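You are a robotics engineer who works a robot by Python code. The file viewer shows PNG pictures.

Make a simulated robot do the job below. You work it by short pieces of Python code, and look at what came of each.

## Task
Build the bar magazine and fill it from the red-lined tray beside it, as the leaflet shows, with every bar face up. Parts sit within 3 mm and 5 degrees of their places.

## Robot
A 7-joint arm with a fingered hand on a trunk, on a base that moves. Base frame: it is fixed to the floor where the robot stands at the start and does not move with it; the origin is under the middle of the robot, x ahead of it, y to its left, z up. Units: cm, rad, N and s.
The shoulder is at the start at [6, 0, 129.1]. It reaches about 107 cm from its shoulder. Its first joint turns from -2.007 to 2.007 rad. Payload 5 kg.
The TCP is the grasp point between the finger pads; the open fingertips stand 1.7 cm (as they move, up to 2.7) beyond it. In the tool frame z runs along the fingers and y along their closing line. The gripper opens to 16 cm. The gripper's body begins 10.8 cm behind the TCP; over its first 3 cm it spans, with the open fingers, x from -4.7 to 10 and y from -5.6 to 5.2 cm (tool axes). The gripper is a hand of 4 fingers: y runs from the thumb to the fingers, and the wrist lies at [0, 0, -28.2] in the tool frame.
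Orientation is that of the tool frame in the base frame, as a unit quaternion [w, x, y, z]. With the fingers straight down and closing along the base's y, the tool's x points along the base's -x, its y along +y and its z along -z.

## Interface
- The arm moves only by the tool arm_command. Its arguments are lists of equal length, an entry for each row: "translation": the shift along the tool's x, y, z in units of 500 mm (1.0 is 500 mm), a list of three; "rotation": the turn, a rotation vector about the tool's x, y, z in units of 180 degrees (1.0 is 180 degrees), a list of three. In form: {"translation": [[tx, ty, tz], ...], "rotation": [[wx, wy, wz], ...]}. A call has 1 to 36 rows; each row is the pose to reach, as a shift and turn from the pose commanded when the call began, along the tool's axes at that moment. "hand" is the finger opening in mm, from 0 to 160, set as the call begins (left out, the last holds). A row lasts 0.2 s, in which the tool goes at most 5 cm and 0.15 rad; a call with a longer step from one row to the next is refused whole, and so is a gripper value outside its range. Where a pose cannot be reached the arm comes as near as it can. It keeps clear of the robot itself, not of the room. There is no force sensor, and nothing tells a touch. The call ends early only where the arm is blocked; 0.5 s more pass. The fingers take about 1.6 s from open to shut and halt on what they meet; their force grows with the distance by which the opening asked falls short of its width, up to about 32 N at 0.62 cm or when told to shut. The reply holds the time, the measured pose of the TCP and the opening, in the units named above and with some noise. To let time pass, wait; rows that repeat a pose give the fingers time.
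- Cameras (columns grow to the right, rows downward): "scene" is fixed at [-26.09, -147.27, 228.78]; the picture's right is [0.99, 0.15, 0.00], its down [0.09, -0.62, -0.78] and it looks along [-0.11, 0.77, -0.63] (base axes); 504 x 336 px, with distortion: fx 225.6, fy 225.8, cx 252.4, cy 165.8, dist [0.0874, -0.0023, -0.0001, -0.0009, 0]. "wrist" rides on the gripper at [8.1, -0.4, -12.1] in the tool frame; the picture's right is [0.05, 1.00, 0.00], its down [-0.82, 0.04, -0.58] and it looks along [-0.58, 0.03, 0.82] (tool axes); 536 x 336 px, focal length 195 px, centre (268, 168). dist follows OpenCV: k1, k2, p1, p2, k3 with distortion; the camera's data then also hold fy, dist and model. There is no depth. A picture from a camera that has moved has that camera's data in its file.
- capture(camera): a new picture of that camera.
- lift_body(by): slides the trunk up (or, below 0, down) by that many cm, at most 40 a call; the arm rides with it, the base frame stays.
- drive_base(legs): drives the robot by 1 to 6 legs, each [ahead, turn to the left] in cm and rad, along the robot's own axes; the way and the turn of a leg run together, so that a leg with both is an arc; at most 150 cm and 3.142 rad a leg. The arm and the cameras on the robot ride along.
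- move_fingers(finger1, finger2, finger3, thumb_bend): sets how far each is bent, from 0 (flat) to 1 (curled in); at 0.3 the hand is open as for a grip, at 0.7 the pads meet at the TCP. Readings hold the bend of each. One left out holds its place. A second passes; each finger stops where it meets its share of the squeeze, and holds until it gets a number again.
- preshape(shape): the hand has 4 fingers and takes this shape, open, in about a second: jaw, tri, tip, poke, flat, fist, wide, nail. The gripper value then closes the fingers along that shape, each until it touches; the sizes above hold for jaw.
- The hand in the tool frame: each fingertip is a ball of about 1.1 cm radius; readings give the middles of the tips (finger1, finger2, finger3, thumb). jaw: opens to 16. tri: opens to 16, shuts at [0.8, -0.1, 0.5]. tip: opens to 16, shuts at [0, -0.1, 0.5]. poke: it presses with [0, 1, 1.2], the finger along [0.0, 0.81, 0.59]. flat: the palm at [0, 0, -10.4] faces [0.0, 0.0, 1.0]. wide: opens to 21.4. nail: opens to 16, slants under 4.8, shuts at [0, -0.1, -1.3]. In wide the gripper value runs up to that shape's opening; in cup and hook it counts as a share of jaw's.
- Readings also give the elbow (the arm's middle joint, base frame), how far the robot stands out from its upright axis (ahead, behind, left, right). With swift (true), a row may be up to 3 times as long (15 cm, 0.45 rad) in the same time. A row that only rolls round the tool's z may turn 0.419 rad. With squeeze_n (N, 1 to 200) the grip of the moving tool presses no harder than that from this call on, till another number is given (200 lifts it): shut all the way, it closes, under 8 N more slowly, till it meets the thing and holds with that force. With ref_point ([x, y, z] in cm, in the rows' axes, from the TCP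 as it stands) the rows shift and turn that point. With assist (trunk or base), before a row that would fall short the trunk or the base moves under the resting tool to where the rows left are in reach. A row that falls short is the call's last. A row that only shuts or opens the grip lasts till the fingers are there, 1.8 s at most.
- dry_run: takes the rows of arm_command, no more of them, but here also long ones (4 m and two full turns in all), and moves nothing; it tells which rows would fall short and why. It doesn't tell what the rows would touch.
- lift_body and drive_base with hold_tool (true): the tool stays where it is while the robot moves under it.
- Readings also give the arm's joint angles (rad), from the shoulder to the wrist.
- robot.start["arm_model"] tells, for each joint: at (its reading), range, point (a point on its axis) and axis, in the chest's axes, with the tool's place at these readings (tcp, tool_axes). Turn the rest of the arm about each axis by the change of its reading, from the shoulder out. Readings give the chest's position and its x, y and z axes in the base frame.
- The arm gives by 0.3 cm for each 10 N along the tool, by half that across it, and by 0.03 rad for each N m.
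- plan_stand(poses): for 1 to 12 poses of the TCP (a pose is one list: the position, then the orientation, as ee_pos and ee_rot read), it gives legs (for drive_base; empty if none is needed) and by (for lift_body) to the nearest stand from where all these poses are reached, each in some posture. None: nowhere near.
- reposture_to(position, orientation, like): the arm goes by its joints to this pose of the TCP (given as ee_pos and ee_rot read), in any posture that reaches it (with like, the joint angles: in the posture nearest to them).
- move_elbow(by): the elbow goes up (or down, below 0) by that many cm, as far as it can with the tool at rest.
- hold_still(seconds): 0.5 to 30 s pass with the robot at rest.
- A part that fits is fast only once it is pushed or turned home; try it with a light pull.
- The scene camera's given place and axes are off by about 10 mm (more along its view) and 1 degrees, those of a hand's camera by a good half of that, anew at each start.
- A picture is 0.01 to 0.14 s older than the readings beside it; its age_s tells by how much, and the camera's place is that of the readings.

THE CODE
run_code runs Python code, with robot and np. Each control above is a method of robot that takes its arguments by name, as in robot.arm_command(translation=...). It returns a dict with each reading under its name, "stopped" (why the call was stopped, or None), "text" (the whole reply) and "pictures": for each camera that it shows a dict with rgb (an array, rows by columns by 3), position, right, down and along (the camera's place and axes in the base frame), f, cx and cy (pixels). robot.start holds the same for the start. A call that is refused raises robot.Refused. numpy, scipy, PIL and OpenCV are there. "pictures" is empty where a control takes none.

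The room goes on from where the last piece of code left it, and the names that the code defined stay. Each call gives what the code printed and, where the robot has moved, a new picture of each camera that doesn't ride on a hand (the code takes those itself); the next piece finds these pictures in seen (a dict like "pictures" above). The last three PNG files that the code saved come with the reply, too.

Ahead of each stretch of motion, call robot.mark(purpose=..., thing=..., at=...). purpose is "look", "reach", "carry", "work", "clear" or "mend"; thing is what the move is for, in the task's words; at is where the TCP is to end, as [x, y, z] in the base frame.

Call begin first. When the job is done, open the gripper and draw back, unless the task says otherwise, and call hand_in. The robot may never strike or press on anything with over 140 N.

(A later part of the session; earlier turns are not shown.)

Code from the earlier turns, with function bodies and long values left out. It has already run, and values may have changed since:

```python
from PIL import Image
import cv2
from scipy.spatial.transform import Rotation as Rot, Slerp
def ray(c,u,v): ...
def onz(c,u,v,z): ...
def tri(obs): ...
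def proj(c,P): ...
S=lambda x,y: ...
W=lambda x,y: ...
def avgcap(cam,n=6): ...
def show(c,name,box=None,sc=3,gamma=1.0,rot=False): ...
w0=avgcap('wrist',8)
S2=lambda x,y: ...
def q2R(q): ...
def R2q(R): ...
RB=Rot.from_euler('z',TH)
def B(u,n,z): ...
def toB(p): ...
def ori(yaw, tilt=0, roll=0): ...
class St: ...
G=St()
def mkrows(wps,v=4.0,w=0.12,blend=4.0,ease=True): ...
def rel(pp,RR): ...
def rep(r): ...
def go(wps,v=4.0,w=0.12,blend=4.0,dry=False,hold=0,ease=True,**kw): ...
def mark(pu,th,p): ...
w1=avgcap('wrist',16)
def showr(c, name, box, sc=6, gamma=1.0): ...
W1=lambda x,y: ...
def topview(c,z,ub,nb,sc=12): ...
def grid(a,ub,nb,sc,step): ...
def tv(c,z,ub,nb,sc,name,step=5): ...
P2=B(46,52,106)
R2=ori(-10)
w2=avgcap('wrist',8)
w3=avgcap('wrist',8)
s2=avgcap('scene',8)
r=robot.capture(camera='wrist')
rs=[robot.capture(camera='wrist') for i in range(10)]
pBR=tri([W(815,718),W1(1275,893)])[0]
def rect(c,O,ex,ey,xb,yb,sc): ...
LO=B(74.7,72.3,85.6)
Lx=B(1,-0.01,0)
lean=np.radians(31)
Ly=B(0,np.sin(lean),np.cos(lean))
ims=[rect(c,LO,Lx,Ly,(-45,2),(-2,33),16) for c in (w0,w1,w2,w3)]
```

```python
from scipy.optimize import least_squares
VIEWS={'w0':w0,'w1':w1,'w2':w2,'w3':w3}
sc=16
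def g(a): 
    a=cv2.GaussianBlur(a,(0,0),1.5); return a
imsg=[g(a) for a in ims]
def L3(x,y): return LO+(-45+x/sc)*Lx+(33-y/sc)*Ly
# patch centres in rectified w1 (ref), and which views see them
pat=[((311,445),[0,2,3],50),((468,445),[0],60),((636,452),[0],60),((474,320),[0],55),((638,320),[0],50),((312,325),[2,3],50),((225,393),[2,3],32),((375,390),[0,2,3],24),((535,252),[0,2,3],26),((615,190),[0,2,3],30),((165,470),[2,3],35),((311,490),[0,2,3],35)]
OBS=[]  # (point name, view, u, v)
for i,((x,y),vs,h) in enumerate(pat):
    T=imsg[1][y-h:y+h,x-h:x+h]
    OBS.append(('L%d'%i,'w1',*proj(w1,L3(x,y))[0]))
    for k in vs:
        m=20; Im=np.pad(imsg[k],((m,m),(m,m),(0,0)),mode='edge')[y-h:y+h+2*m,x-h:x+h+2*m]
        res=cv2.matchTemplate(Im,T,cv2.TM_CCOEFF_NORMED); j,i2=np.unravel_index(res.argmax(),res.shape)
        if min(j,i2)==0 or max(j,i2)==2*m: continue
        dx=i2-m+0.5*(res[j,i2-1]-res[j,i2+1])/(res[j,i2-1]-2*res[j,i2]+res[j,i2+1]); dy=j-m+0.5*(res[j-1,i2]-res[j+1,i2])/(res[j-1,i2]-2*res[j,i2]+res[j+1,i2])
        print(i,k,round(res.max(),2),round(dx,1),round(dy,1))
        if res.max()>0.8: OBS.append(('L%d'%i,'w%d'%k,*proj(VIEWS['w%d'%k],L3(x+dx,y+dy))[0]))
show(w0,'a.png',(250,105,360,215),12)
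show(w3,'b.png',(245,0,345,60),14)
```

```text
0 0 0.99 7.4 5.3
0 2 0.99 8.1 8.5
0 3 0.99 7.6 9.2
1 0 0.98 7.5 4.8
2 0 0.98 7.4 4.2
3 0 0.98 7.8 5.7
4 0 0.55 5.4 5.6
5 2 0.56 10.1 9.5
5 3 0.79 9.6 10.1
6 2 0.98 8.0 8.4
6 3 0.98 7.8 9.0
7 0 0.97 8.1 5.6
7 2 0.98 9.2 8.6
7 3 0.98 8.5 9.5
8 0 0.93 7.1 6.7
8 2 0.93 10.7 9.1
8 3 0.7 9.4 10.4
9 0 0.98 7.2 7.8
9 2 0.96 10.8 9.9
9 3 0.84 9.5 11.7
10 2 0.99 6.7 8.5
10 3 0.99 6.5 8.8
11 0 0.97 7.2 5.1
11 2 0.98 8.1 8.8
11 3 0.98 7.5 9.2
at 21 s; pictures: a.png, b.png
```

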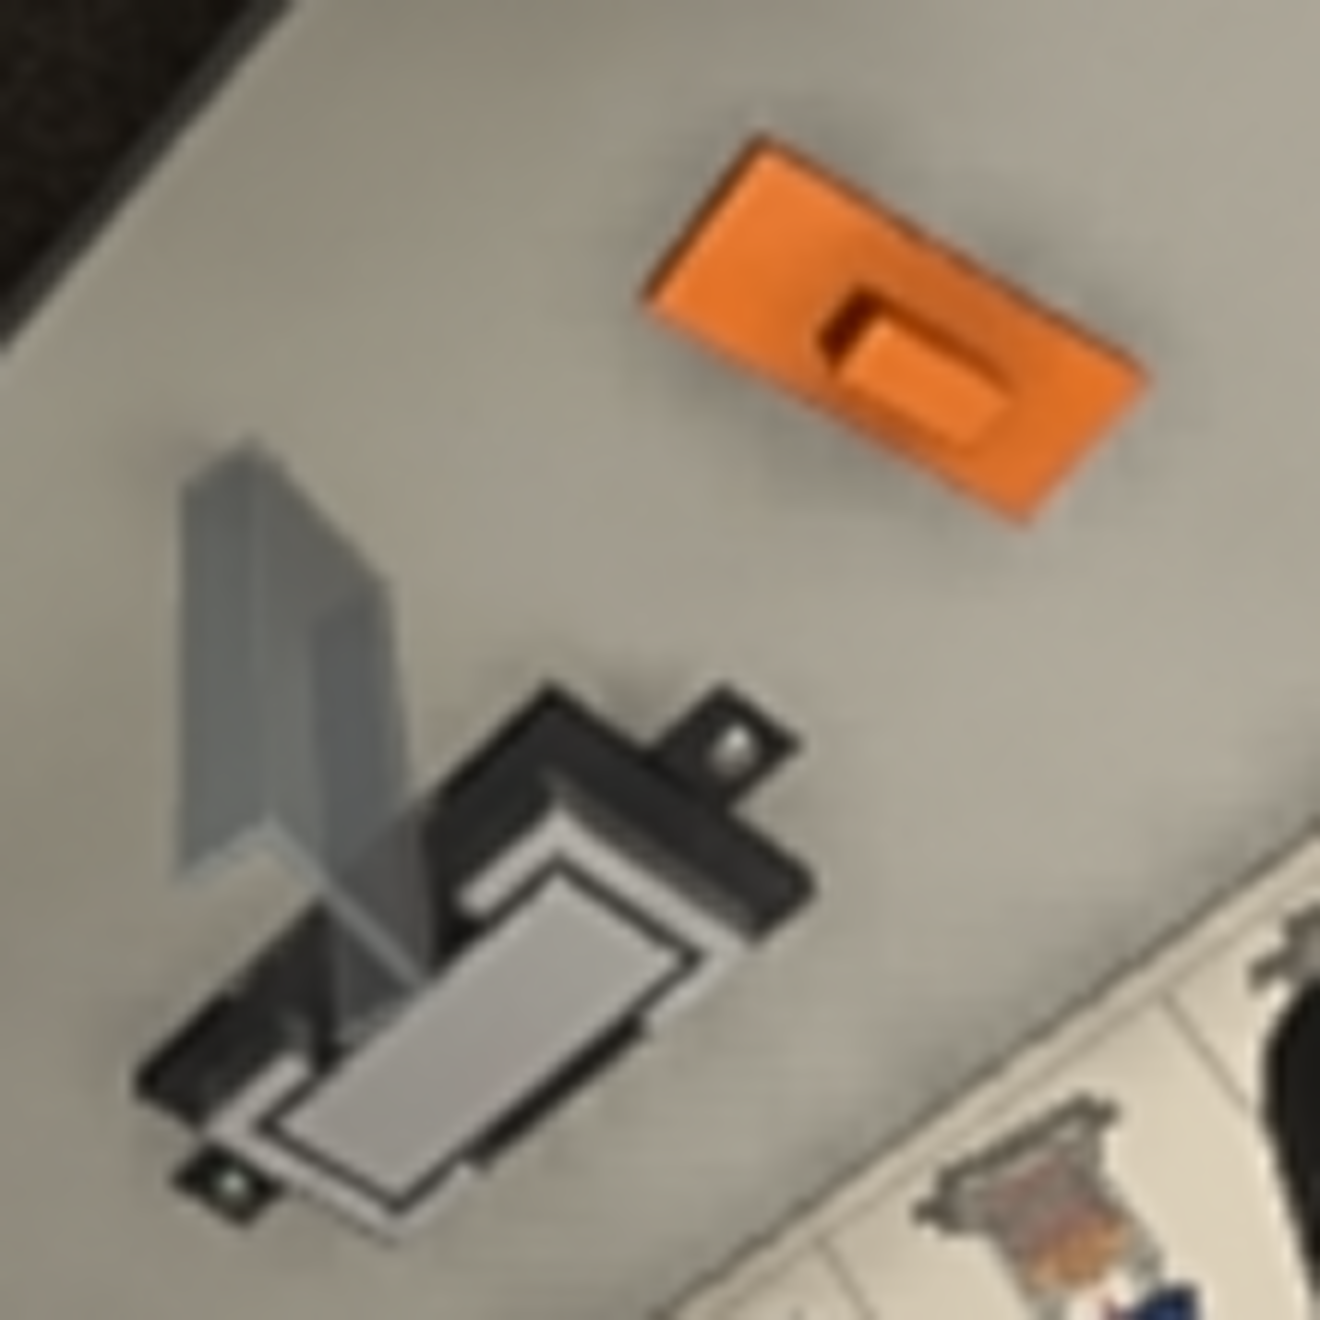

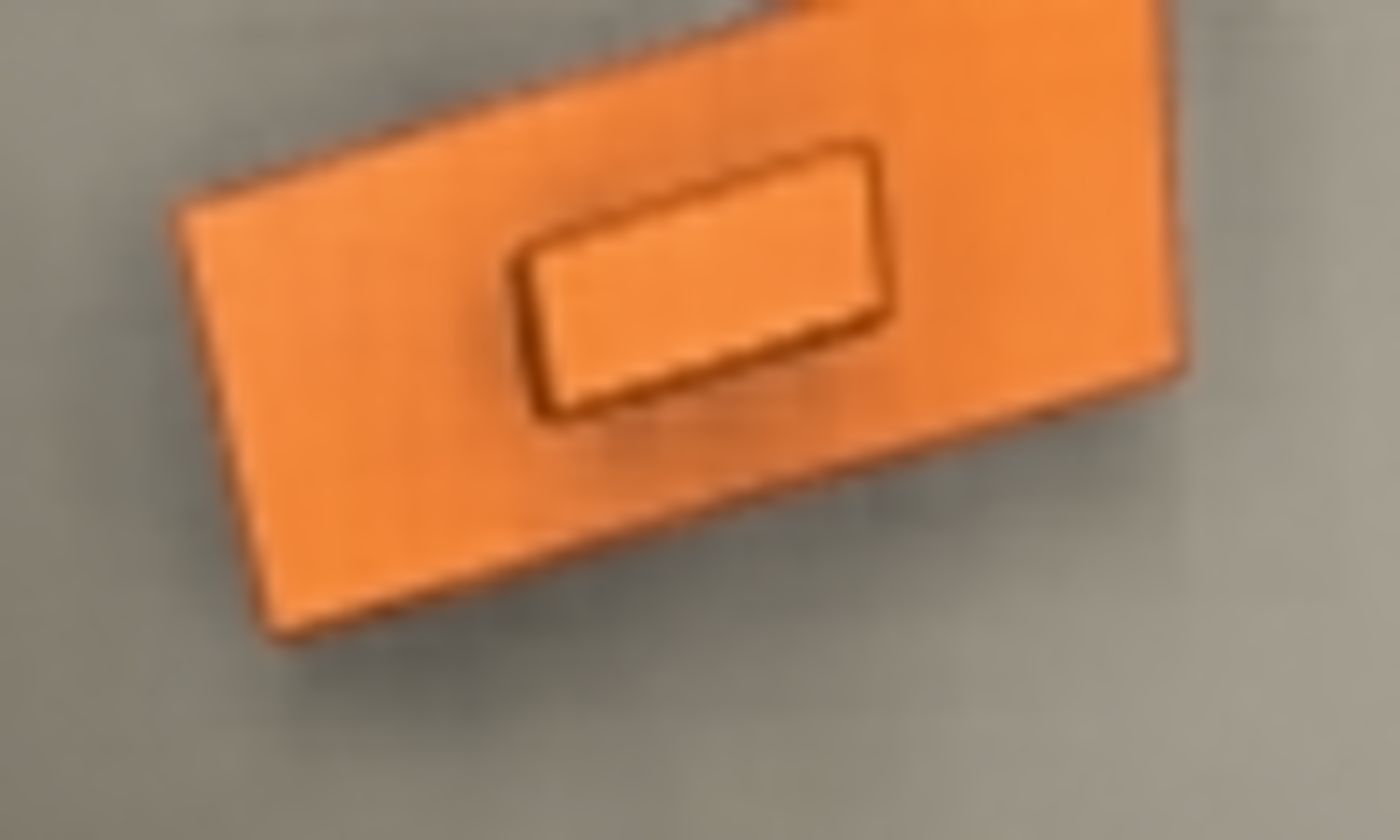

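```python
def add(view,org,sc,d):
    for k,(x,y) in d.items(): OBS.append((k,view,org[0]+x/sc,org[1]+y/sc))
OBS=[o for o in OBS if o[0][0]=='L' and not (o[0]=='L9' and o[1]=='w3')]
add('w0',(250,105),12,dict(sL=(737,742),sR=(232,1184),pFL=(560,872),pBL=(682,960),pBR=(398,1202),pFR=(280,1128),eF=(725,682),eB=(803,745),fFL=(765,148),fFR=(650,305),fBR=(1025,528),kFL=(882,320),kFR=(836,376),kBR=(968,450),kBL=(1015,395),cbF=(250,435),cbB=(385,578),ctF=(268,815),ctFt=(175,872),ctB=(430,978)))
add('w3',(225,50),9,dict(sL=(886,317),sR=(832,1077),pFL=(792,573),pBL=(1001,551),pFR=(775,999),eF=(813,257),eB=(952,245),cbF=(197,420),cbB=(432,447),ctF=(107,700),ctB=(453,735),ctFt=(105,828)))
add('w2',(225,50),9,dict(sL=(903,274),sR=(856,1051),pFL=(810,533),pBL=(1022,510),pFR=(797,970),eF=(831,214),eB=(972,200),cbF=(203,395),cbB=(447,412),ctF=(120,665),ctB=(472,694),ctFt=(118,793)))
add('w3',(245,0),14,dict(fFL=(180,212),fFR=(272,635),fBR=(1180,362),kFL=(533,256),kFR=(563,410),kBR=(885,305),kBL=(868,152)))
def corr(c,h,dv=None):
    M=np.stack([c['right'],c['down'],c['along']],1); U,_,Vt=np.linalg.svd(M); M=U@Vt
    d=dict(c); p=c['position']+M@h[:3]; M2=M@Rot.from_rotvec(h[3:6]).as_matrix()
    if dv is not None:
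        p=p+dv[:3]; M2=Rot.from_rotvec(dv[3:]).as_matrix()@M2
    d['position']=p; d['right'],d['down'],d['along']=M2.T
    return d
def BA(OBS,sp=0.03,sr=0.0012,verbose=True):
    names=sorted({o[0] for o in OBS if sum(x[0]==o[0] for x in OBS)>1}); obs=[o for o in OBS if o[0] in names]
    vn=sorted({o[1] for o in obs})
    X0=np.array([tri([(VIEWS[o[1]],o[2],o[3]) for o in obs if o[0]==n])[0] for n in names])
    idx={v:(np.array([names.index(o[0]) for o in obs if o[1]==v]),np.array([o[2:] for o in obs if o[1]==v]),np.array([0.15 if o[0][0]=='L' else 0.35 for o in obs if o[1]==v])) for v in vn}
    nv=len(vn)
    def f(x):
        h=x[:6]; dv=x[6:6+6*nv].reshape(-1,6); X=x[6+6*nv:].reshape(-1,3); r=[]
        for k,v in enumerate(vn):
            i,uv,s=idx[v]; r.append(((proj(corr(VIEWS[v],h,dv[k]),X[i])-uv)/s[:,None]).ravel())
        r+= [h[:3]/0.5,h[3:]/0.012,(dv[:,:3]/sp).ravel(),(dv[:,3:]/sr).ravel()]
        return np.concatenate(r)
    s=least_squares(f,np.concatenate([np.zeros(6+6*nv),X0.ravel()]),loss='soft_l1',x_scale='jac')
    cov=np.linalg.inv(s.jac.T@s.jac); h=s.x[:6]
    print('h',h[:3],np.degrees(h[3:]),'sd',np.sqrt(np.diag(cov))[:3],np.degrees(np.sqrt(np.diag(cov))[3:6]),'rms',np.sqrt(np.mean(s.fun**2)))
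    dv=s.x[6:6+6*nv].reshape(-1,6); X=dict(zip(names,s.x[6+6*nv:].reshape(-1,3)))
    if verbose:
        for k,v in enumerate(vn): print(v,dv[k,:3],np.degrees(dv[k,3:]))
        for n in names:
            if n[0]!='L': print(n,toB(X[n]))
    return h,dict(zip(vn,dv)),X
H,DV,X=BA(OBS)
```

```text
h [-0.12 -0.12 -0.22] [0.07 0.27 0.05] sd [0.1  0.41 0.21] [0.14 0.16 0.13] rms 0.3496029215967845
w0 [ 0.   -0.    0.01] [ 0.  0. -0.]
w1 [-0. -0.  0.] [-0.   -0.01  0.  ]
w2 [ 0.01  0.01 -0.04] [0.01 0.03 0.  ]
w3 [-0.02 -0.    0.02] [-0.   -0.03 -0.01]
cbB [46.8  53.18 84.95]
cbF [45.81 48.91 85.3 ]
ctB [46.88 53.11 97.31]
ctF [45.78 48.88 97.7 ]
ctFt [47.53 48.49 97.64]
eB [44.19 62.26 85.77]
eF [44.15 59.95 85.62]
fBR [37.73 61.31 86.67]
fFL [35.62 52.2  86.15]
fFR [38.98 52.66 86.21]
kBL [35.92 58.23 87.82]
kBR [37.02 58.34 88.05]
kFL [36.33 55.3  87.87]
kFR [37.48 55.49 87.91]
pBL [48.84 62.89 87.84]
pFL [48.8  59.26 87.83]
pFR [57.59 59.06 88.21]
sL [45.3  61.29 85.39]
sR [61.55 60.89 85.73]
at 21 s; pictures: none, as the robot has not moved
```

```python
from scipy.ndimage import map_coordinates, gaussian_filter1d
def gray(c,wt=(1/3,1/3,1/3)): return np.asarray(c['rgb'],float)@np.array(wt)
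def place(P,u,n,ang,z=0):
    P=np.array(P,float); a=np.radians(ang); M=np.array([[np.cos(a),-np.sin(a),0],[np.sin(a),np.cos(a),0],[0,0,1]])
    return RB.apply((P.reshape(-1,3)@M.T+[u,n,z])).reshape(P.shape)
def base_edges(p):
    # each edge: A,B, point on the bright side
    a,b,zp,zr=p['a'],p['b'],p['zp'],p['zp']+p['dzr']; ai,bi=a+p['g'],b+p['g']; ao,bo=ai+p['t'],bi+p['t']; ue=p['ue']; E={}
    for s,sn in((-1,'L'),(1,'R')):
        E['p'+sn]=[(s*a,-b,zp),(s*a,b,zp),(0,0,zp)]
        E['ri'+sn]=[(s*ai,-bi,zr),(s*ai,bi,zr),(s*ao,0,zr)]
        E['ro'+sn]=[(s*ao,-bo,zr),(s*ao,bo,zr),(s*ai,0,zr)]
        for t,tn in((-1,'F'),(1,'B')):
            E['ri'+sn+tn]=[(s*ue,t*bi,zr),(s*ai,t*bi,zr),(s*ai,t*bo,zr)]
            E['ro'+sn+tn]=[(s*ue,t*bo,zr),(s*ao,t*bo,zr),(s*ai,t*bi,zr)]
            E['re'+sn+tn]=[(s*ue,t*bi,zr),(s*ue,t*bo,zr),(s*ai,t*bi,zr)]
    for t,tn in((-1,'F'),(1,'B')): E['p'+tn]=[(-a,t*b,zp),(a,t*b,zp),(0,0,zp)]
    return {k:place(v,p['bu'],p['bn'],p['ba']) for k,v in E.items()}
def chan_local(p):
    # origin: middle of the web's outer face, at the bottom; flanges toward +x
    w,f,t,h=p['cw'],p['cf'],p['ct'],p['ch']; E={}
    E['tWo']=[(0,-w,h),(0,w,h),(t,0,h)]; E['tWi']=[(t,-w+t,h),(t,w-t,h),(0,0,h)]
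    E['bWo']=[(0,-w,0),(0,w,0),(0,0,h)]; E['bWi']=[(t,-w+t,0),(t,w-t,0),(t,0,h)]
    for s,sn in((-1,'F'),(1,'B')):
        E['to'+sn]=[(0,s*w,h),(f,s*w,h),(0,s*(w-t),h)]; E['ti'+sn]=[(t,s*(w-t),h),(f,s*(w-t),h),(0,s*w,h)]
        E['te'+sn]=[(f,s*w,h),(f,s*(w-t),h),(0,s*w,h)]
        E['vo'+sn]=[(0,s*w,0),(0,s*w,h),(0,0,0)]; E['vt'+sn]=[(f,s*w,0),(f,s*w,h),(0,s*w,0)]; E['vti'+sn]=[(f,s*(w-t),0),(f,s*(w-t),h),(0,s*(w-t),0)]
        E['bo'+sn]=[(0,s*w,0),(f,s*w,0),(0,s*w,h)]
    return E
def chan_edges(p,pre='c1'): return {pre+k:place(v,p[pre+'u'],p[pre+'n'],p[pre+'a'],p['zt']) for k,v in chan_local(p).items()}
def findedge(c,E,pol,t0=0.12,t1=0.88,rng=2.0,wt=(1/3,1/3,1/3),minG=2.0):
    I=gray(c,wt); uv=proj(c,E); d=uv[1]-uv[0]; L=np.linalg.norm(d); d/=L; nn=np.array([-d[1],d[0]])
    if (uv[2]-uv[0])@nn<0: nn=-nn
    K=max(1,int(L*(t1-t0)/2.5)); ts=t0+(t1-t0)*(np.arange(K)+.5)/K; out=[]; s=np.arange(-rng-1,rng+1.01,0.1)
    P=proj(c,E[0]+ts[:,None]*(E[1]-E[0]))
    from scipy.ndimage import spline_filter
    key=('sf',wt)
    if key not in c['cache']: c['cache'][key]=spline_filter(I)
    hw=min(1.0,L*(t1-t0)/2)
    for p in P:
        if not(3<p[0]<533 and 3<p[1]<333): continue
        q=p+s[:,None,None]*nn+np.array([-hw,0,hw])[None,:,None]*d-0.5
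        pr=map_coordinates(c['cache'][key],[q[...,1],q[...,0]],order=3,prefilter=False).mean(1)
        gr=gaussian_filter1d(pr,3,order=1)*10; gr=gr*pol if pol else np.abs(gr)
        gg=gr[10:-10]; j=gg.argmax()
        if j in(0,len(gg)-1) or gg[j]<minG: continue
        out.append(p+(s[10+j]+0.05*(gg[j-1]-gg[j+1])/(gg[j-1]-2*gg[j]+gg[j+1]))*nn)
    return np.array(out).reshape(-1,2)
def edres(c,E,pts):
    uv=proj(c,E); d=uv[1]-uv[0]; d/=np.linalg.norm(d); nn=np.array([-d[1],d[0]])
    if (uv[2]-uv[0])@nn<0: nn=-nn
    return (pts-uv[0])@nn
def draw(c,Es,box,sc,name=None,pts=None,gamma=0.8):
    a=np.clip(np.asarray(c['rgb'],float),0,255)[box[1]:box[3],box[0]:box[2]]; a=255*(a/255)**gamma
    a=np.clip(cv2.resize(a.astype(np.float32),None,fx=sc,fy=sc,interpolation=cv2.INTER_CUBIC),0,255).astype(np.uint8)
    for E in (Es.values() if isinstance(Es,dict) else Es):
        uv=((proj(c,np.array(E)[:2])-box[:2])*sc-0.5)*16
        if np.abs(uv).max()<1e6: cv2.line(a,tuple(int(x) for x in uv[0]),tuple(int(x) for x in uv[1]),(0,255,255),1,cv2.LINE_AA,4)
    if pts is not None:
        for p in pts: cv2.circle(a,tuple(int(x) for x in (p-box[:2])*sc),2,(255,0,0),-1)
    if name: Image.fromarray(a).save(name)
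    return a
for v in VIEWS.values(): v['cache']={}
PM=dict(a=4.4,b=1.8,zp=87.9,dzr=0,g=0.42,t=0.7,ue=2.7,bu=53.25,bn=60.98,ba=-1,cw=2.19,cf=1.8,ct=0.28,ch=12.3,zt=85.2,c1u=46.32,c1n=51.02,c1a=-13.5)
def cam(v): return corr(VIEWS[v],H,DV.get(v))
def alledges(p): return {**base_edges(p),**chan_edges(p)}
draw(cam('w0'),alledges(PM),(250,135,330,215),14,'a.png');draw(cam('w3'),alledges(PM),(225,70,365,185),10,'b.png');
```

```text
at 21 s; pictures: a.png, b.png
```

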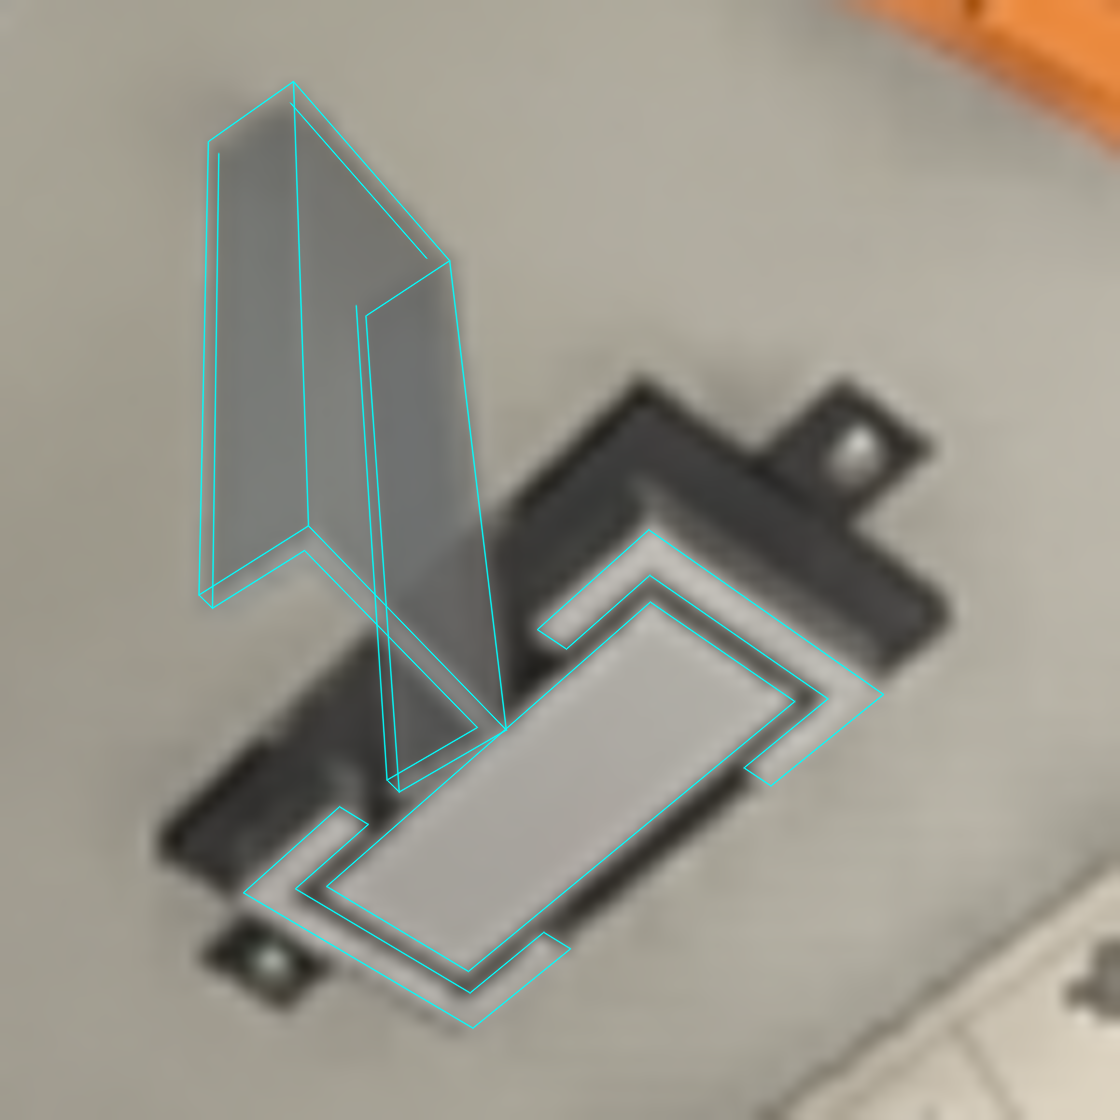

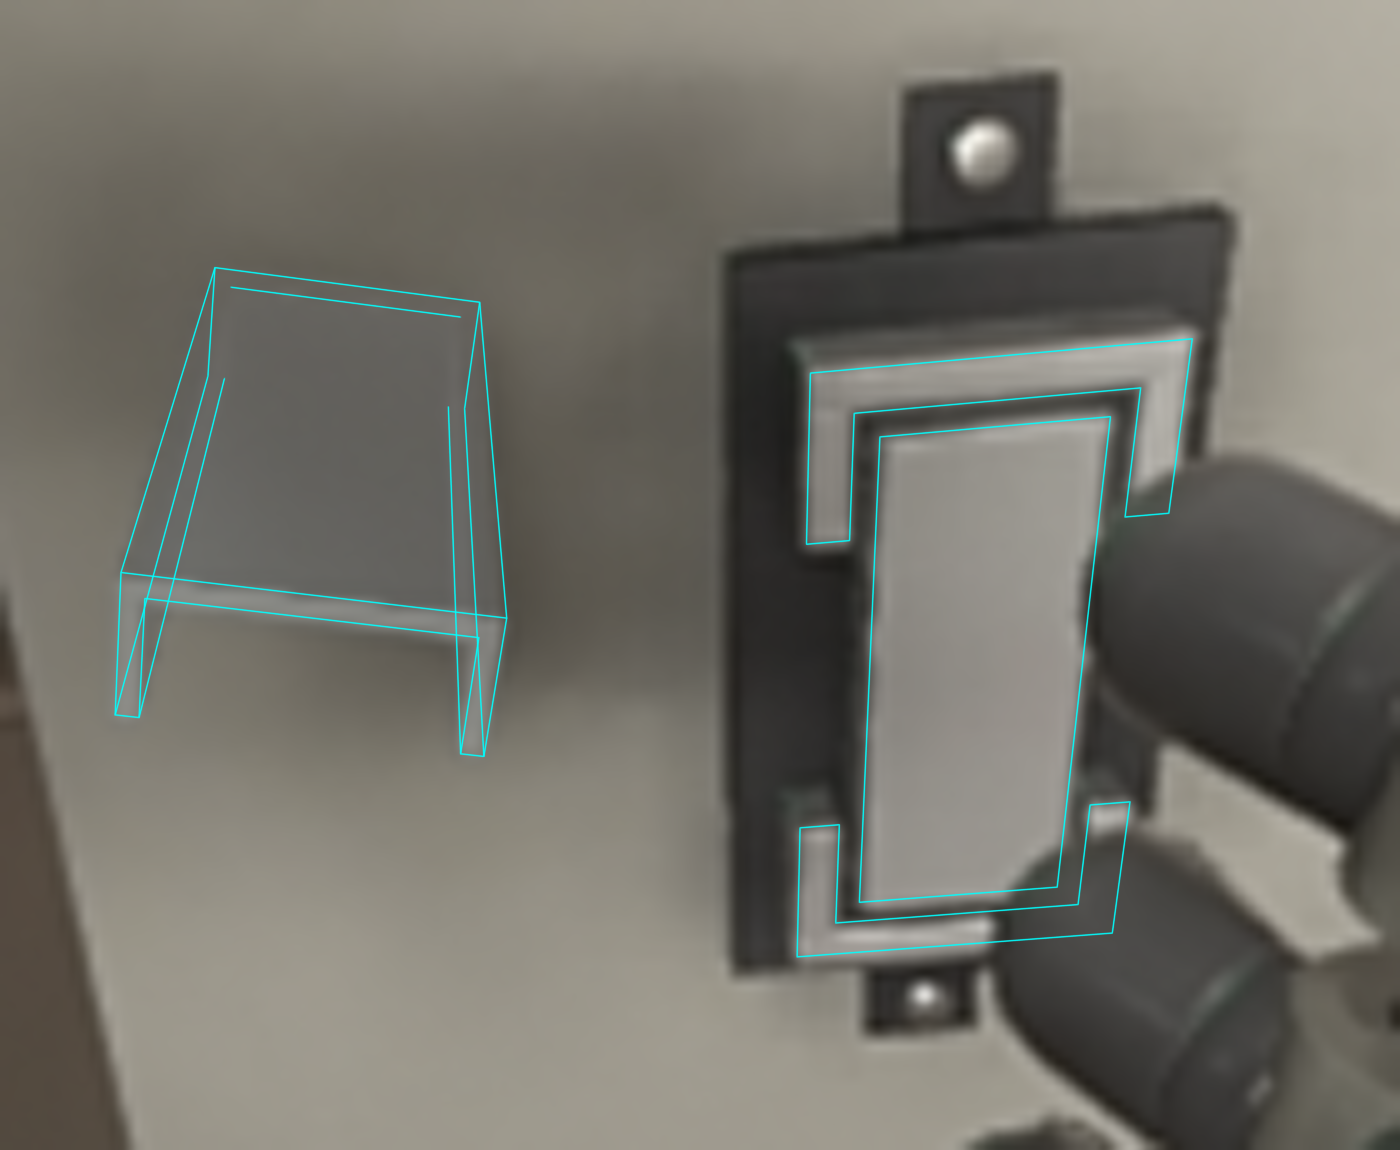

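```python
EOBS={}  # (view,edge)->(pol,t0,t1)
def eo(v,names,pol=1,t0=.12,t1=.88):
    for n in names.split(): EOBS[(v,n)]=(pol,t0,t1)
eo('w0','pL pR pB riL riR riLF riLB riRF riRB roL roLF roRF reLF reRF')
eo('w0','c1bWo c1boF c1vtF c1voB',-1); eo('w0','c1toF',1); eo('w0','c1tWo',1,.1,.4)
for v in('w2','w3'):
    eo(v,'pL pF riL roL riLF roLF riRF roRF reLF reRF'); eo(v,'pB',1,.03,.2); eo(v,'pB',1,.5,.8); eo(v,'riLB',1,.4,.9); eo(v,'pR riR',1,.1,.5)
    eo(v,'c1tWo c1tWi c1toF c1tiF c1toB c1tiB c1teF c1teB')
def joint(free,PM,edges,iters=3,sp=0.03,sr=0.0012,prior={},verbose=True,usepts=lambda n:n[0]=='L' or n[0]=='s',fixH=False):
    global H,DV
    obs=[o for o in OBS if usepts(o[0])]
    names=sorted({o[0] for o in obs if sum(x[0]==o[0] for x in obs)>1}); obs=[o for o in obs if o[0] in names]
    vn=sorted({o[1] for o in obs}|{k[0] for k in EOBS}); nv=len(vn); nf=len(free)
    X0=np.array([tri([(cam(o[1]),o[2],o[3]) for o in obs if o[0]==n])[0] for n in names])
    idx={v:(np.array([names.index(o[0]) for o in obs if o[1]==v],int),np.array([o[2:] for o in obs if o[1]==v]),np.array([0.15 if o[0][0]=='L' else 0.5 for o in obs if o[1]==v])) for v in vn}
    x=np.concatenate([H,np.concatenate([DV.get(v,np.zeros(6)) for v in vn]),[PM[k] for k in free],X0.ravel()]); H0=H.copy()
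    for it in range(iters):
        E=edges(PM); pts={k:findedge(cam(k[0]),E[k[1]],*a,rng=2.0 if it==0 else 1.2) for k,a in EOBS.items()}
        pts={k:p for k,p in pts.items() if len(p)}
        def f(x):
            h=x[:6]; dv=x[6:6+6*nv].reshape(-1,6); p=dict(PM); p.update(zip(free,x[6+6*nv:])); X=x[6+6*nv+nf:].reshape(-1,3); r=[]
            C={v:corr(VIEWS[v],h,dv[k]) for k,v in enumerate(vn)}; E=edges(p)
            for k,q in pts.items(): r.append(edres(C[k[0]],E[k[1]],q)/(0.15*np.sqrt(1+len(q)/2)))
            for v in vn:
                i,uv,s=idx[v]
                if len(i): r.append(((proj(C[v],X[i])-uv)/s[:,None]).ravel())
            r+= [h[:3]/0.5,h[3:]/0.012,(dv[:,:3]/sp).ravel(),(dv[:,3:]/sr).ravel(),[(p[k]-m)/s for k,(m,s) in prior.items()]]
            if fixH: r.append((h-H0)*1e4)
            return np.concatenate(r)
        s=least_squares(f,x,loss='soft_l1',x_scale='jac',max_nfev=15); x=s.x
        H=x[:6].copy(); DV.update(zip(vn,x[6:6+6*nv].reshape(-1,6).copy())); PM.update(zip(free,[float(a) for a in x[6+6*nv:]]))
    sd=np.sqrt(np.diag(np.linalg.pinv(s.jac.T@s.jac)))
    print('h',H[:3],np.degrees(H[3:]),'sd',sd[:3],np.degrees(sd[3:6]),'rms',np.sqrt(np.mean(s.fun**2)))
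    print(', '.join('%s %.3f(%.2f)'%(k,PM[k],sd[6+6*nv+i]) for i,k in enumerate(free)))
    if verbose:
        for v in vn: print(v,toB(DV[v][:3]),np.degrees(toB(DV[v][3:])))
        E=edges(PM)
        print({k[0]+':'+k[1]:round(float(edres(cam(k[0]),E[k[1]],q).mean()),2) for k,q in pts.items() if abs(edres(cam(k[0]),E[k[1]],q).mean())>0.25})
    return pts
free=list(PM)
pts=joint(free,PM,alledges,prior={'dzr':(0,0.2)})
```

```text
h [-0.13 -0.23 -0.19] [0.06 0.31 0.07] sd [0.1  0.41 0.21] [0.13 0.16 0.13] rms 0.421500996868816
a 4.524(0.04), b 1.815(0.02), zp 87.701(0.59), dzr -0.020(0.03), g 0.451(0.01), t 0.699(0.01), ue 2.692(0.03), bu 53.318(0.10), bn 61.060(0.19), ba -0.787(0.20), cw 2.165(0.02), cf 1.753(0.02), ct 0.289(0.01), ch 12.247(0.10), zt 85.334(0.60), c1u 46.187(0.12), c1n 51.000(0.11), c1a -12.958(0.32)
w0 [ 0. -0.  0.] [0.01 0.01 0.01]
w1 [ 0. -0.  0.] [ 0.01 -0.01 -0.  ]
w2 [ 0.02  0.02 -0.04] [-0.02  0.05 -0.  ]
w3 [-0.02 -0.02  0.02] [ 0.02 -0.04 -0.01]
{'w3:c1toF': 0.33}
at 21 s; pictures: none, as the robot has not moved
```

```python
# nominal camera in the tool frame, from the start readings
R0=q2R(robot.start['ee_rot']); p0=np.array(robot.start['ee_pos'])
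CT=dict(position=R0.inv().apply(w0['position']-p0),right=R0.inv().apply(w0['right']),down=R0.inv().apply(w0['down']),along=R0.inv().apply(w0['along']),f=w0['f'],cx=268.,cy=168.)
print(CT)
def circ(C,r,o,n=40):
    d=C-o; D=np.linalg.norm(d); d/=D; e1=np.cross(d,[0,1,0.1]); e1/=np.linalg.norm(e1); e2=np.cross(d,e1)
    rr=r*np.sqrt(1-(r/D)**2); c=C-d*r*r/D; t=np.linspace(0,2*np.pi,n+1)
    P=c+rr*(np.cos(t)[:,None]*e1+np.sin(t)[:,None]*e2); return [P[i:i+2] for i in range(n)]
def tipsdraw(w,tips,box,sc,name,h=None):
    c=corr({**CT,'rgb':w['rgb']},H if h is None else h); Es=[]
    for t in tips: Es+=circ(np.array(t,float),1.1,c['position'])
    return draw(c,Es,box,sc,name)
T9=[[3.0,5.5,0.61],[0,5.5,.61],[-3,5.5,.61],[0,-5.85,.45]]; T16=[[3,9.03,.63],[0,9.03,.63],[-3,9.03,.63],[0,-9.25,.44]]
tipsdraw(w3,T9,(150,100,410,240),6,'a.png'); tipsdraw(w0,T16,(100,100,450,240),5,'b.png');
```

```text
{'position': array([  8.03,  -0.38, -12.04]), 'right': array([0.05, 1.  , 0.  ]), 'down': array([-0.82,  0.04, -0.58]), 'along': array([-0.58,  0.03,  0.82]), 'f': 195.4, 'cx': 268.0, 'cy': 168.0}
at 21 s; pictures: a.png, b.png
```

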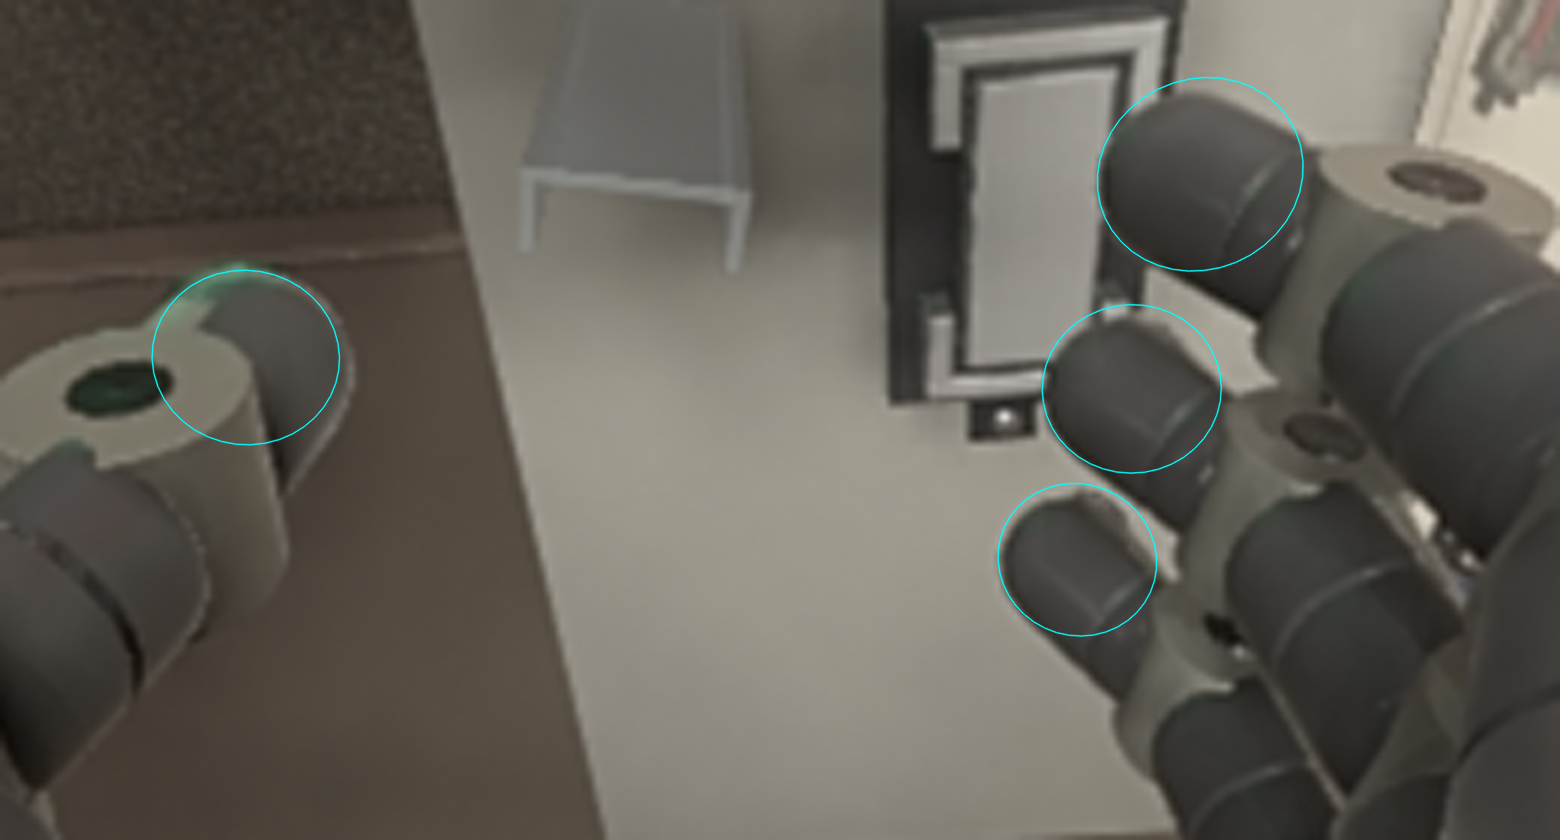

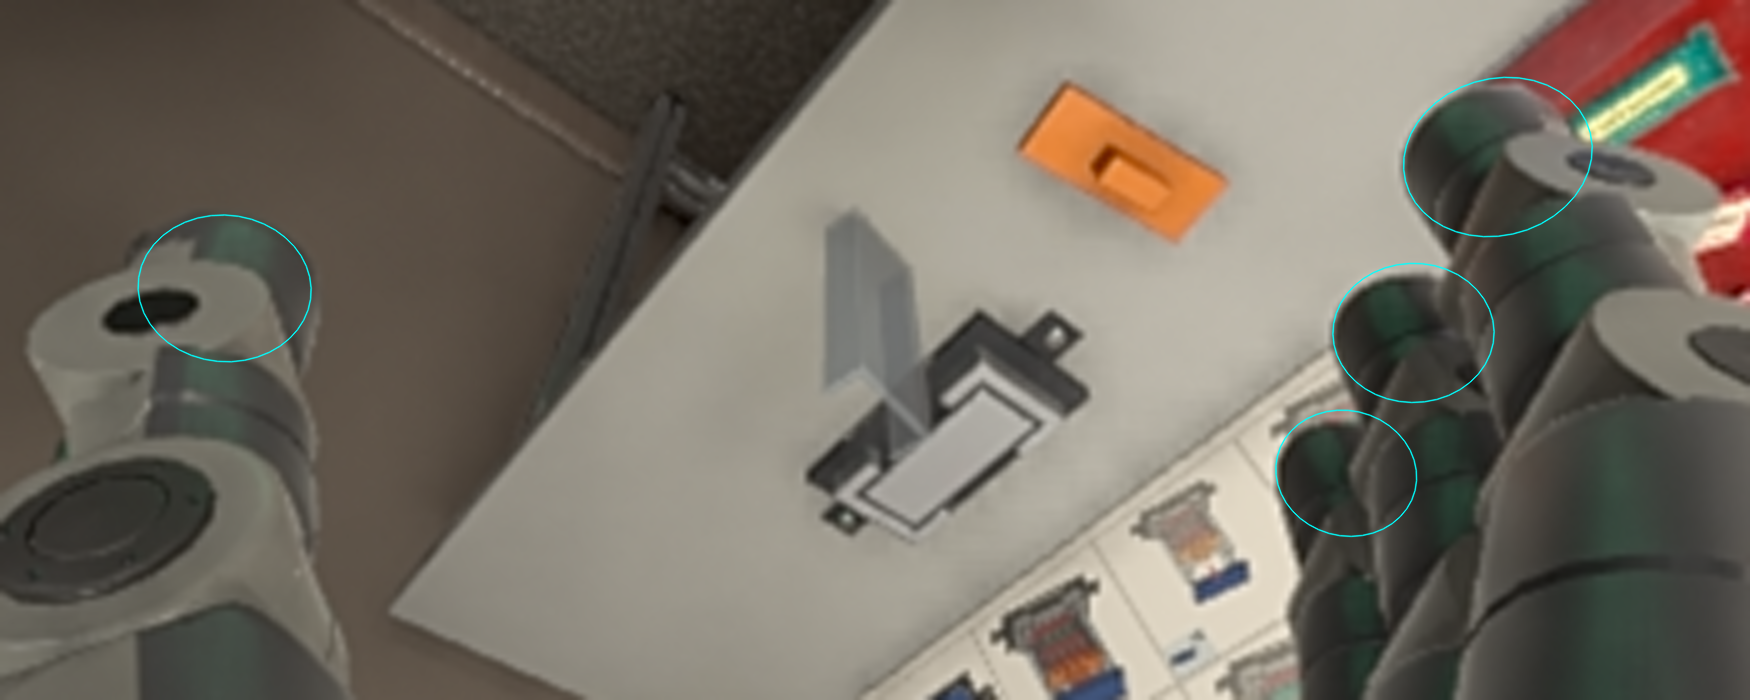

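```python
def sync(r):
    G.p=np.array(r['ee_pos'],float); G.R=q2R(r['ee_rot']); G.last=r
def snap(name,n=6):
    c=avgcap('wrist',n); c['cache']={}; c['tp']=np.array(G.last['ee_pos']); c['tR']=q2R(G.last['ee_rot']); c['tips']=np.array(G.last['fingertips']); c['open']=G.last['opening']; VIEWS[name]=c; return c
sync(dict(ee_pos=[67.43,16.58,105.95],ee_rot=[0.001,0.377,0.926,0.0]))
Pg=place([0.8,0,0],PM['c1u'],PM['c1n'],PM['c1a'],95.6); Rg=ori(PM['c1a']); print(toB(Pg))
mark('reach','first channel',Pg)
r=go([(Pg+[0,0,5.5],Rg),(Pg,Rg)],v=2.5,blend=2,hand=62)
print(r['fingertips'],r['bend'],r['trunk travel left (down, up)'])
snap('w4')
draw(cam('w4'),alledges(PM),(180,40,440,270),6,'a.png');
```

```text
[46.97 50.82 95.6 ]
t 22.5 stop None B [46.78 50.81 95.63] err(B) [-0.18 -0.01  0.03] rot err deg [-0.34 -0.07  0.01] open 6.05 q [0.281, 0.504, -0.305, 2.452, 0.538, 0.29, -1.077] elb [ 35.31  44.49 161.03]
[[3.03, 4.12, 0.68], [0.02, 4.11, 0.74], [-3.04, 4.23, 0.71], [0.06, -4.22, 0.41]] [0.55, 0.55, 0.54, 0.55] [-89.9, 9.1]
at 23 s; pictures: scene, a.png
```

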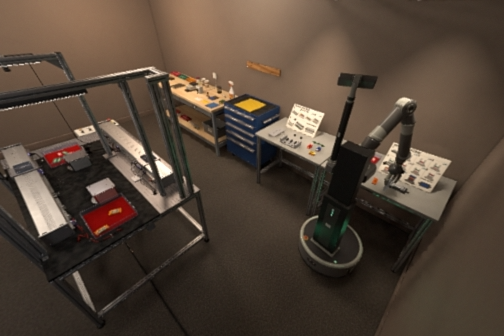

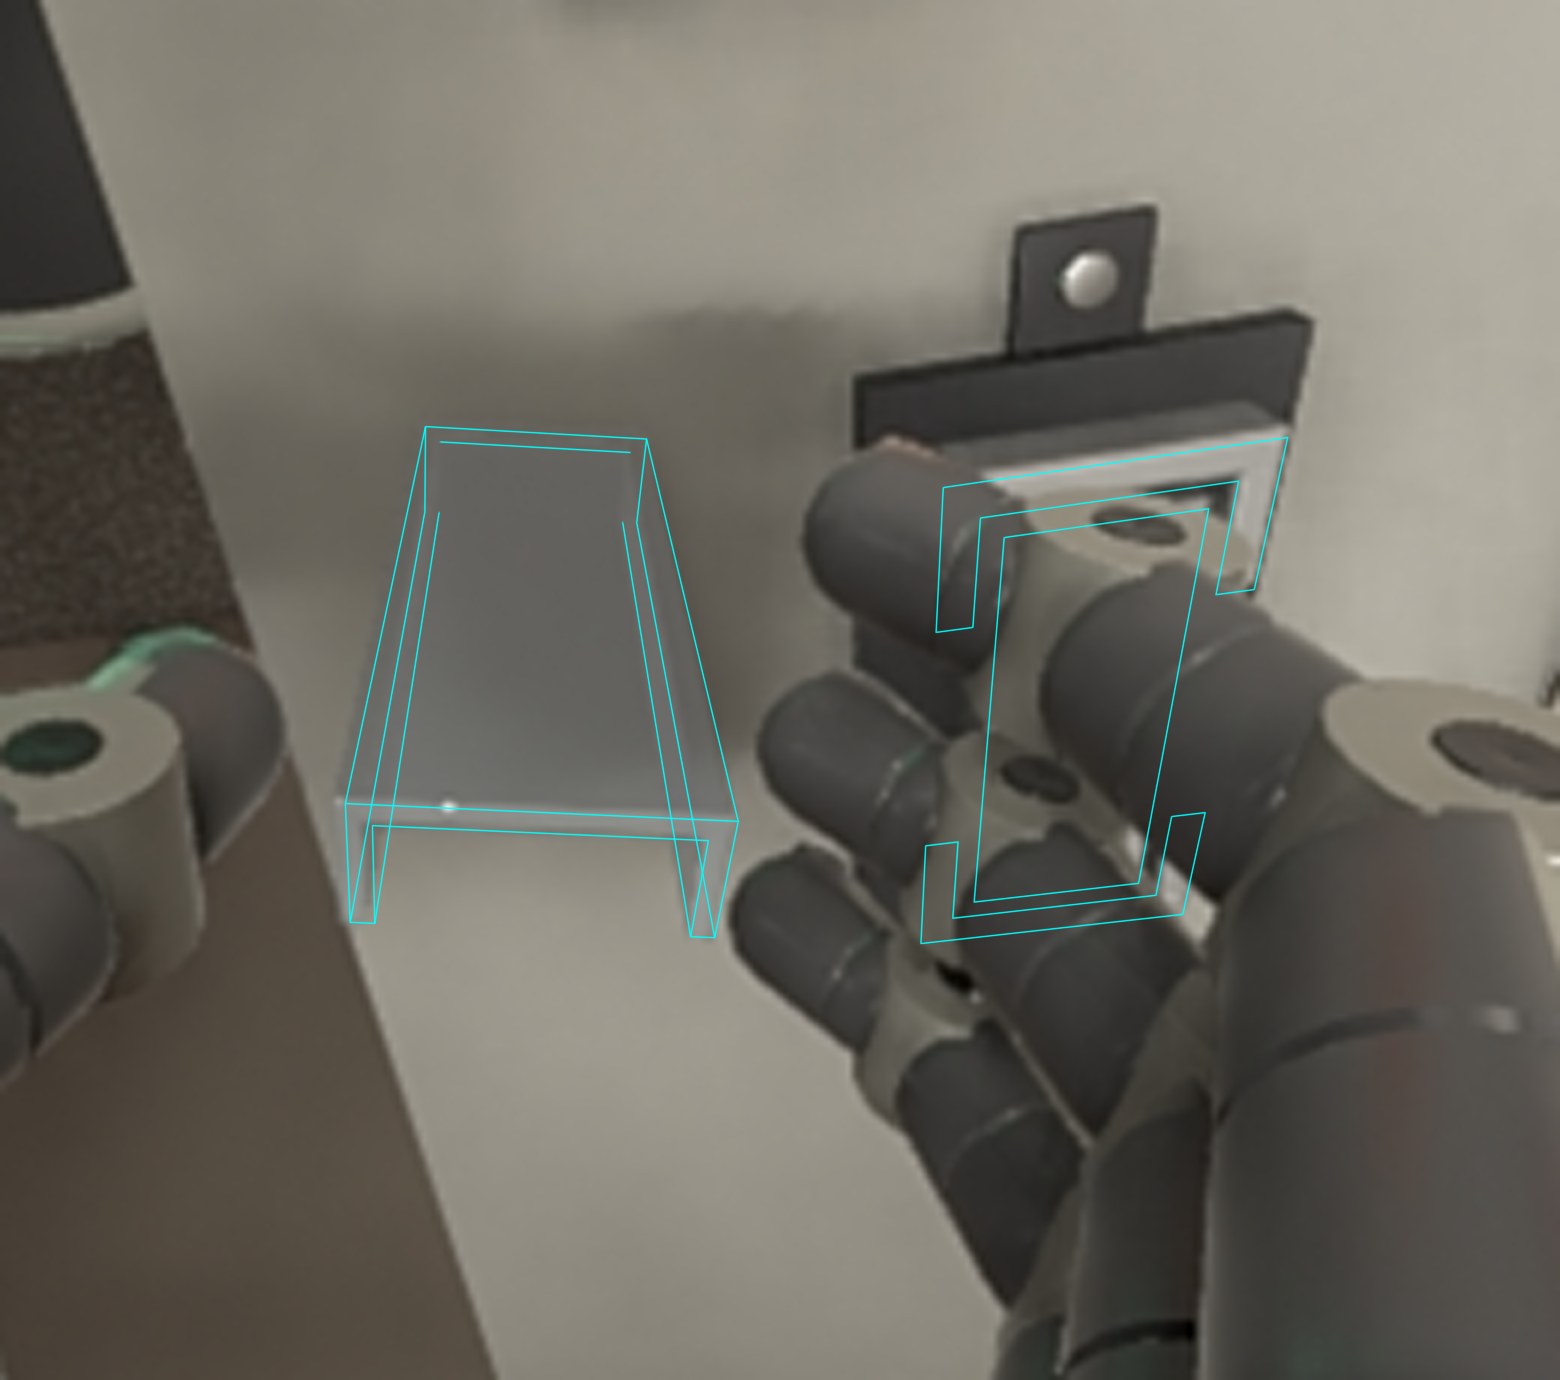

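```python
eo('w4','c1tWo c1tWi c1toB c1tiB'); eo('w4','c1voB',-1); eo('w4','roL riL',1,.6,.95); eo('w4','roL',1,.2,.95); eo('w4','riLB',1,.65,.95)
EOBS[('w4','c1voF')]=(-1,.3,.9)
add('w4',(180,40),6,dict(sL=(1090,279)))
pts=joint(free,PM,alledges,prior={'dzr':(0,0.2),'zt':(85.3,0.3)})
draw(cam('w4'),alledges(PM),(220,90,330,210),12,'a.png',np.vstack([q for k,q in pts.items() if k[0]=='w4']));
def toTool(P,c): return c['tR'].inv().apply(P-c['tp'])
print(toTool(place([[0,-2.165,9.7],[0,2.165,9.7],[1.75,2.165,9.7]],PM['c1u'],PM['c1n'],PM['c1a'],PM['zt']),VIEWS['w4']))
```

```text
h [-0.05  0.08 -0.29] [0.13 0.07 0.09] sd [0.08 0.24 0.15] [0.13 0.17 0.14] rms 0.676600429571441
a 4.498(0.02), b 1.801(0.01), zp 88.111(0.34), dzr -0.023(0.03), g 0.442(0.01), t 0.701(0.01), ue 2.675(0.02), bu 53.360(0.08), bn 60.909(0.13), ba -0.913(0.23), cw 2.176(0.01), cf 1.747(0.02), ct 0.309(0.01), ch 12.252(0.09), zt 85.794(0.34), c1u 46.223(0.09), c1n 50.967(0.08), c1a -12.948(0.30)
w0 [0.   0.01 0.  ] [ 0.04  0.07 -0.01]
w1 [ 0.   -0.   -0.01] [-0.04  0.01  0.  ]
w2 [-0.02  0.01 -0.01] [-0.04  0.06  0.  ]
w3 [-0.04 -0.03  0.05] [-0.01 -0.03 -0.  ]
w4 [ 0.08  0.02 -0.02] [-0.18 -0.19  0.01]
{'w0:c1tWo': -0.32, 'w3:c1toF': 0.64, 'w4:c1tWo': 0.28, 'w4:c1voB': -0.77, 'w4:riLB': -0.41, 'w4:c1voF': -0.32}
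[[ 0.58 -2.14  0.15]
 [ 0.58  2.19  0.12]
 [-1.17  2.19  0.13]]
at 23 s; pictures: a.png
```

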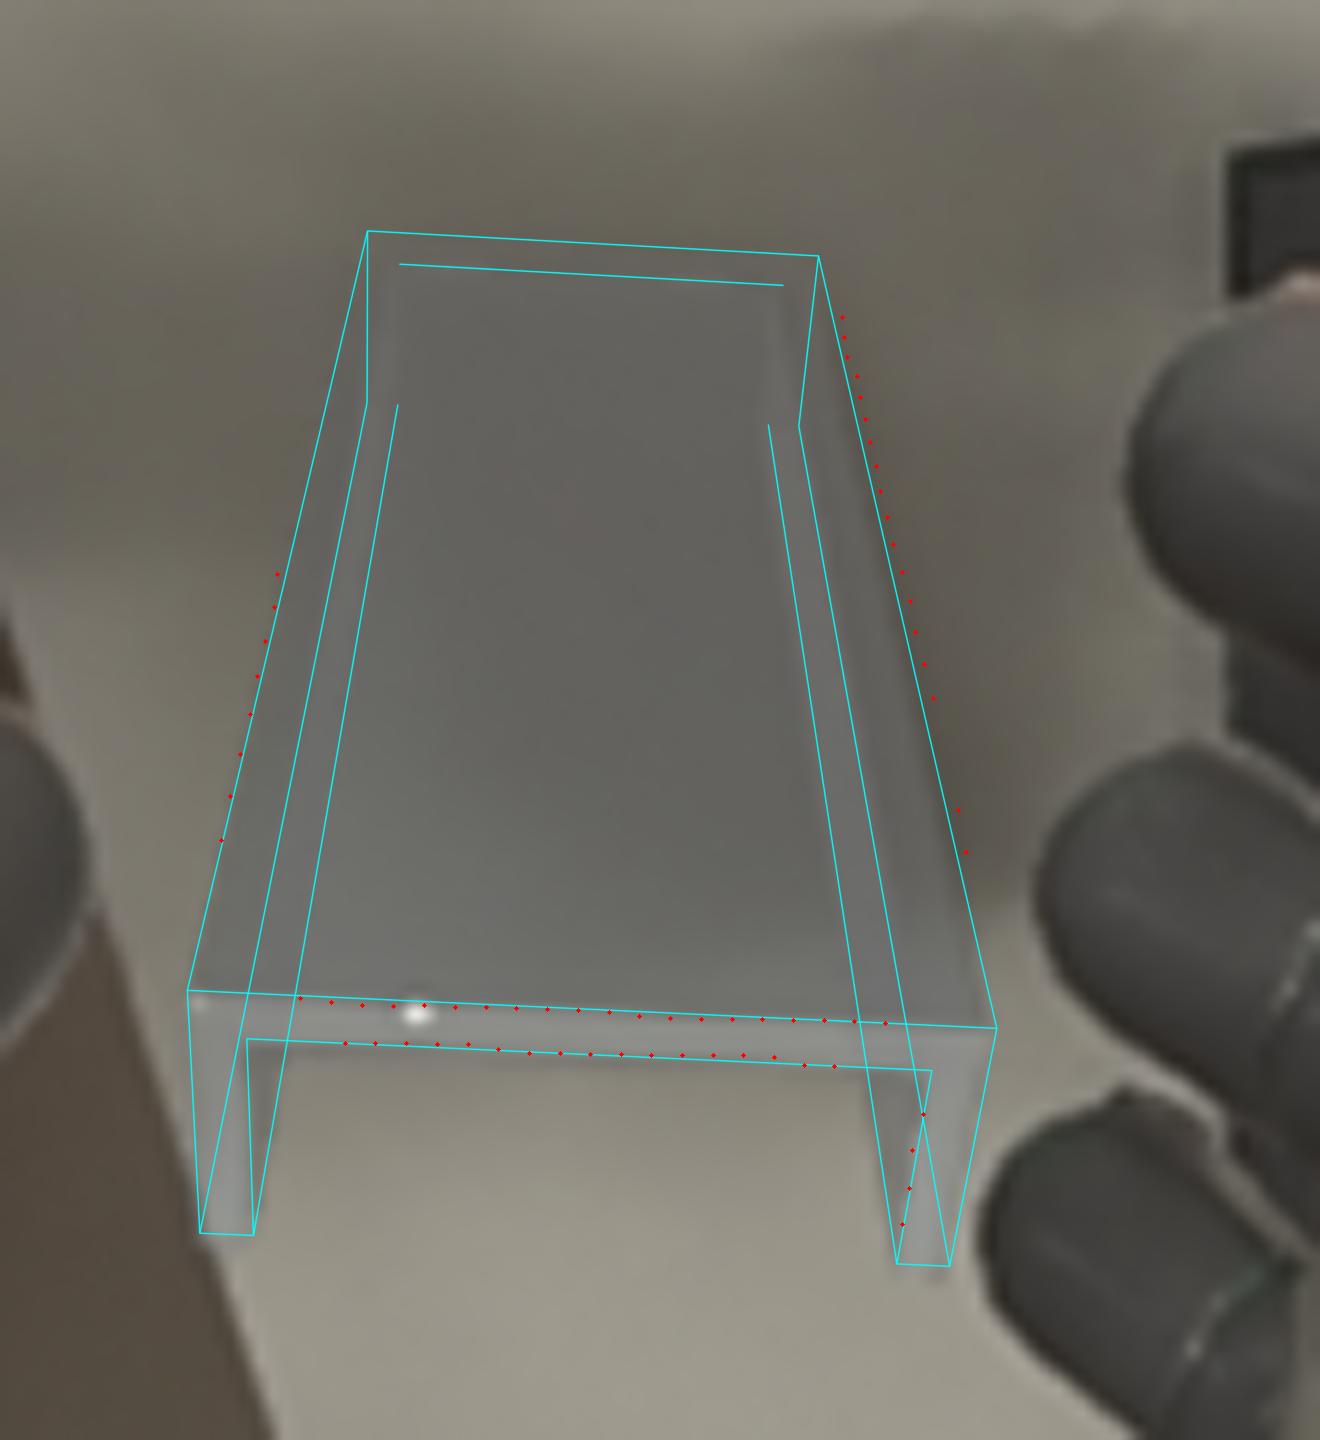

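```python
def grip(mm,**kw):
    r=robot.arm_command(translation=[[0,0,0]],rotation=[[0,0,0]],hand=mm,**kw); rep(r); print(r['fingertips'],r['bend']); return r
mark('reach','first channel',G.p)
grip(35)
snap('w5')
draw(cam('w5'),alledges(PM),(180,40,440,270),6,'a.png');
```

```text
t 23.8 stop None B [46.78 50.82 95.63] err(B) [-0.18  0.    0.03] rot err deg [-0.23 -0.04  0.01] open 3.37 q [0.284, 0.504, -0.302, 2.454, 0.539, 0.288, -1.079] elb [ 35.31  44.49 161.03]
[[2.96, 1.84, 0.38], [0.04, 3.55, 0.65], [-2.99, 1.91, 0.4], [0.04, -2.55, 0.26]] [0.67, 0.57, 0.67, 0.62]
at 24 s; pictures: scene, a.png
```

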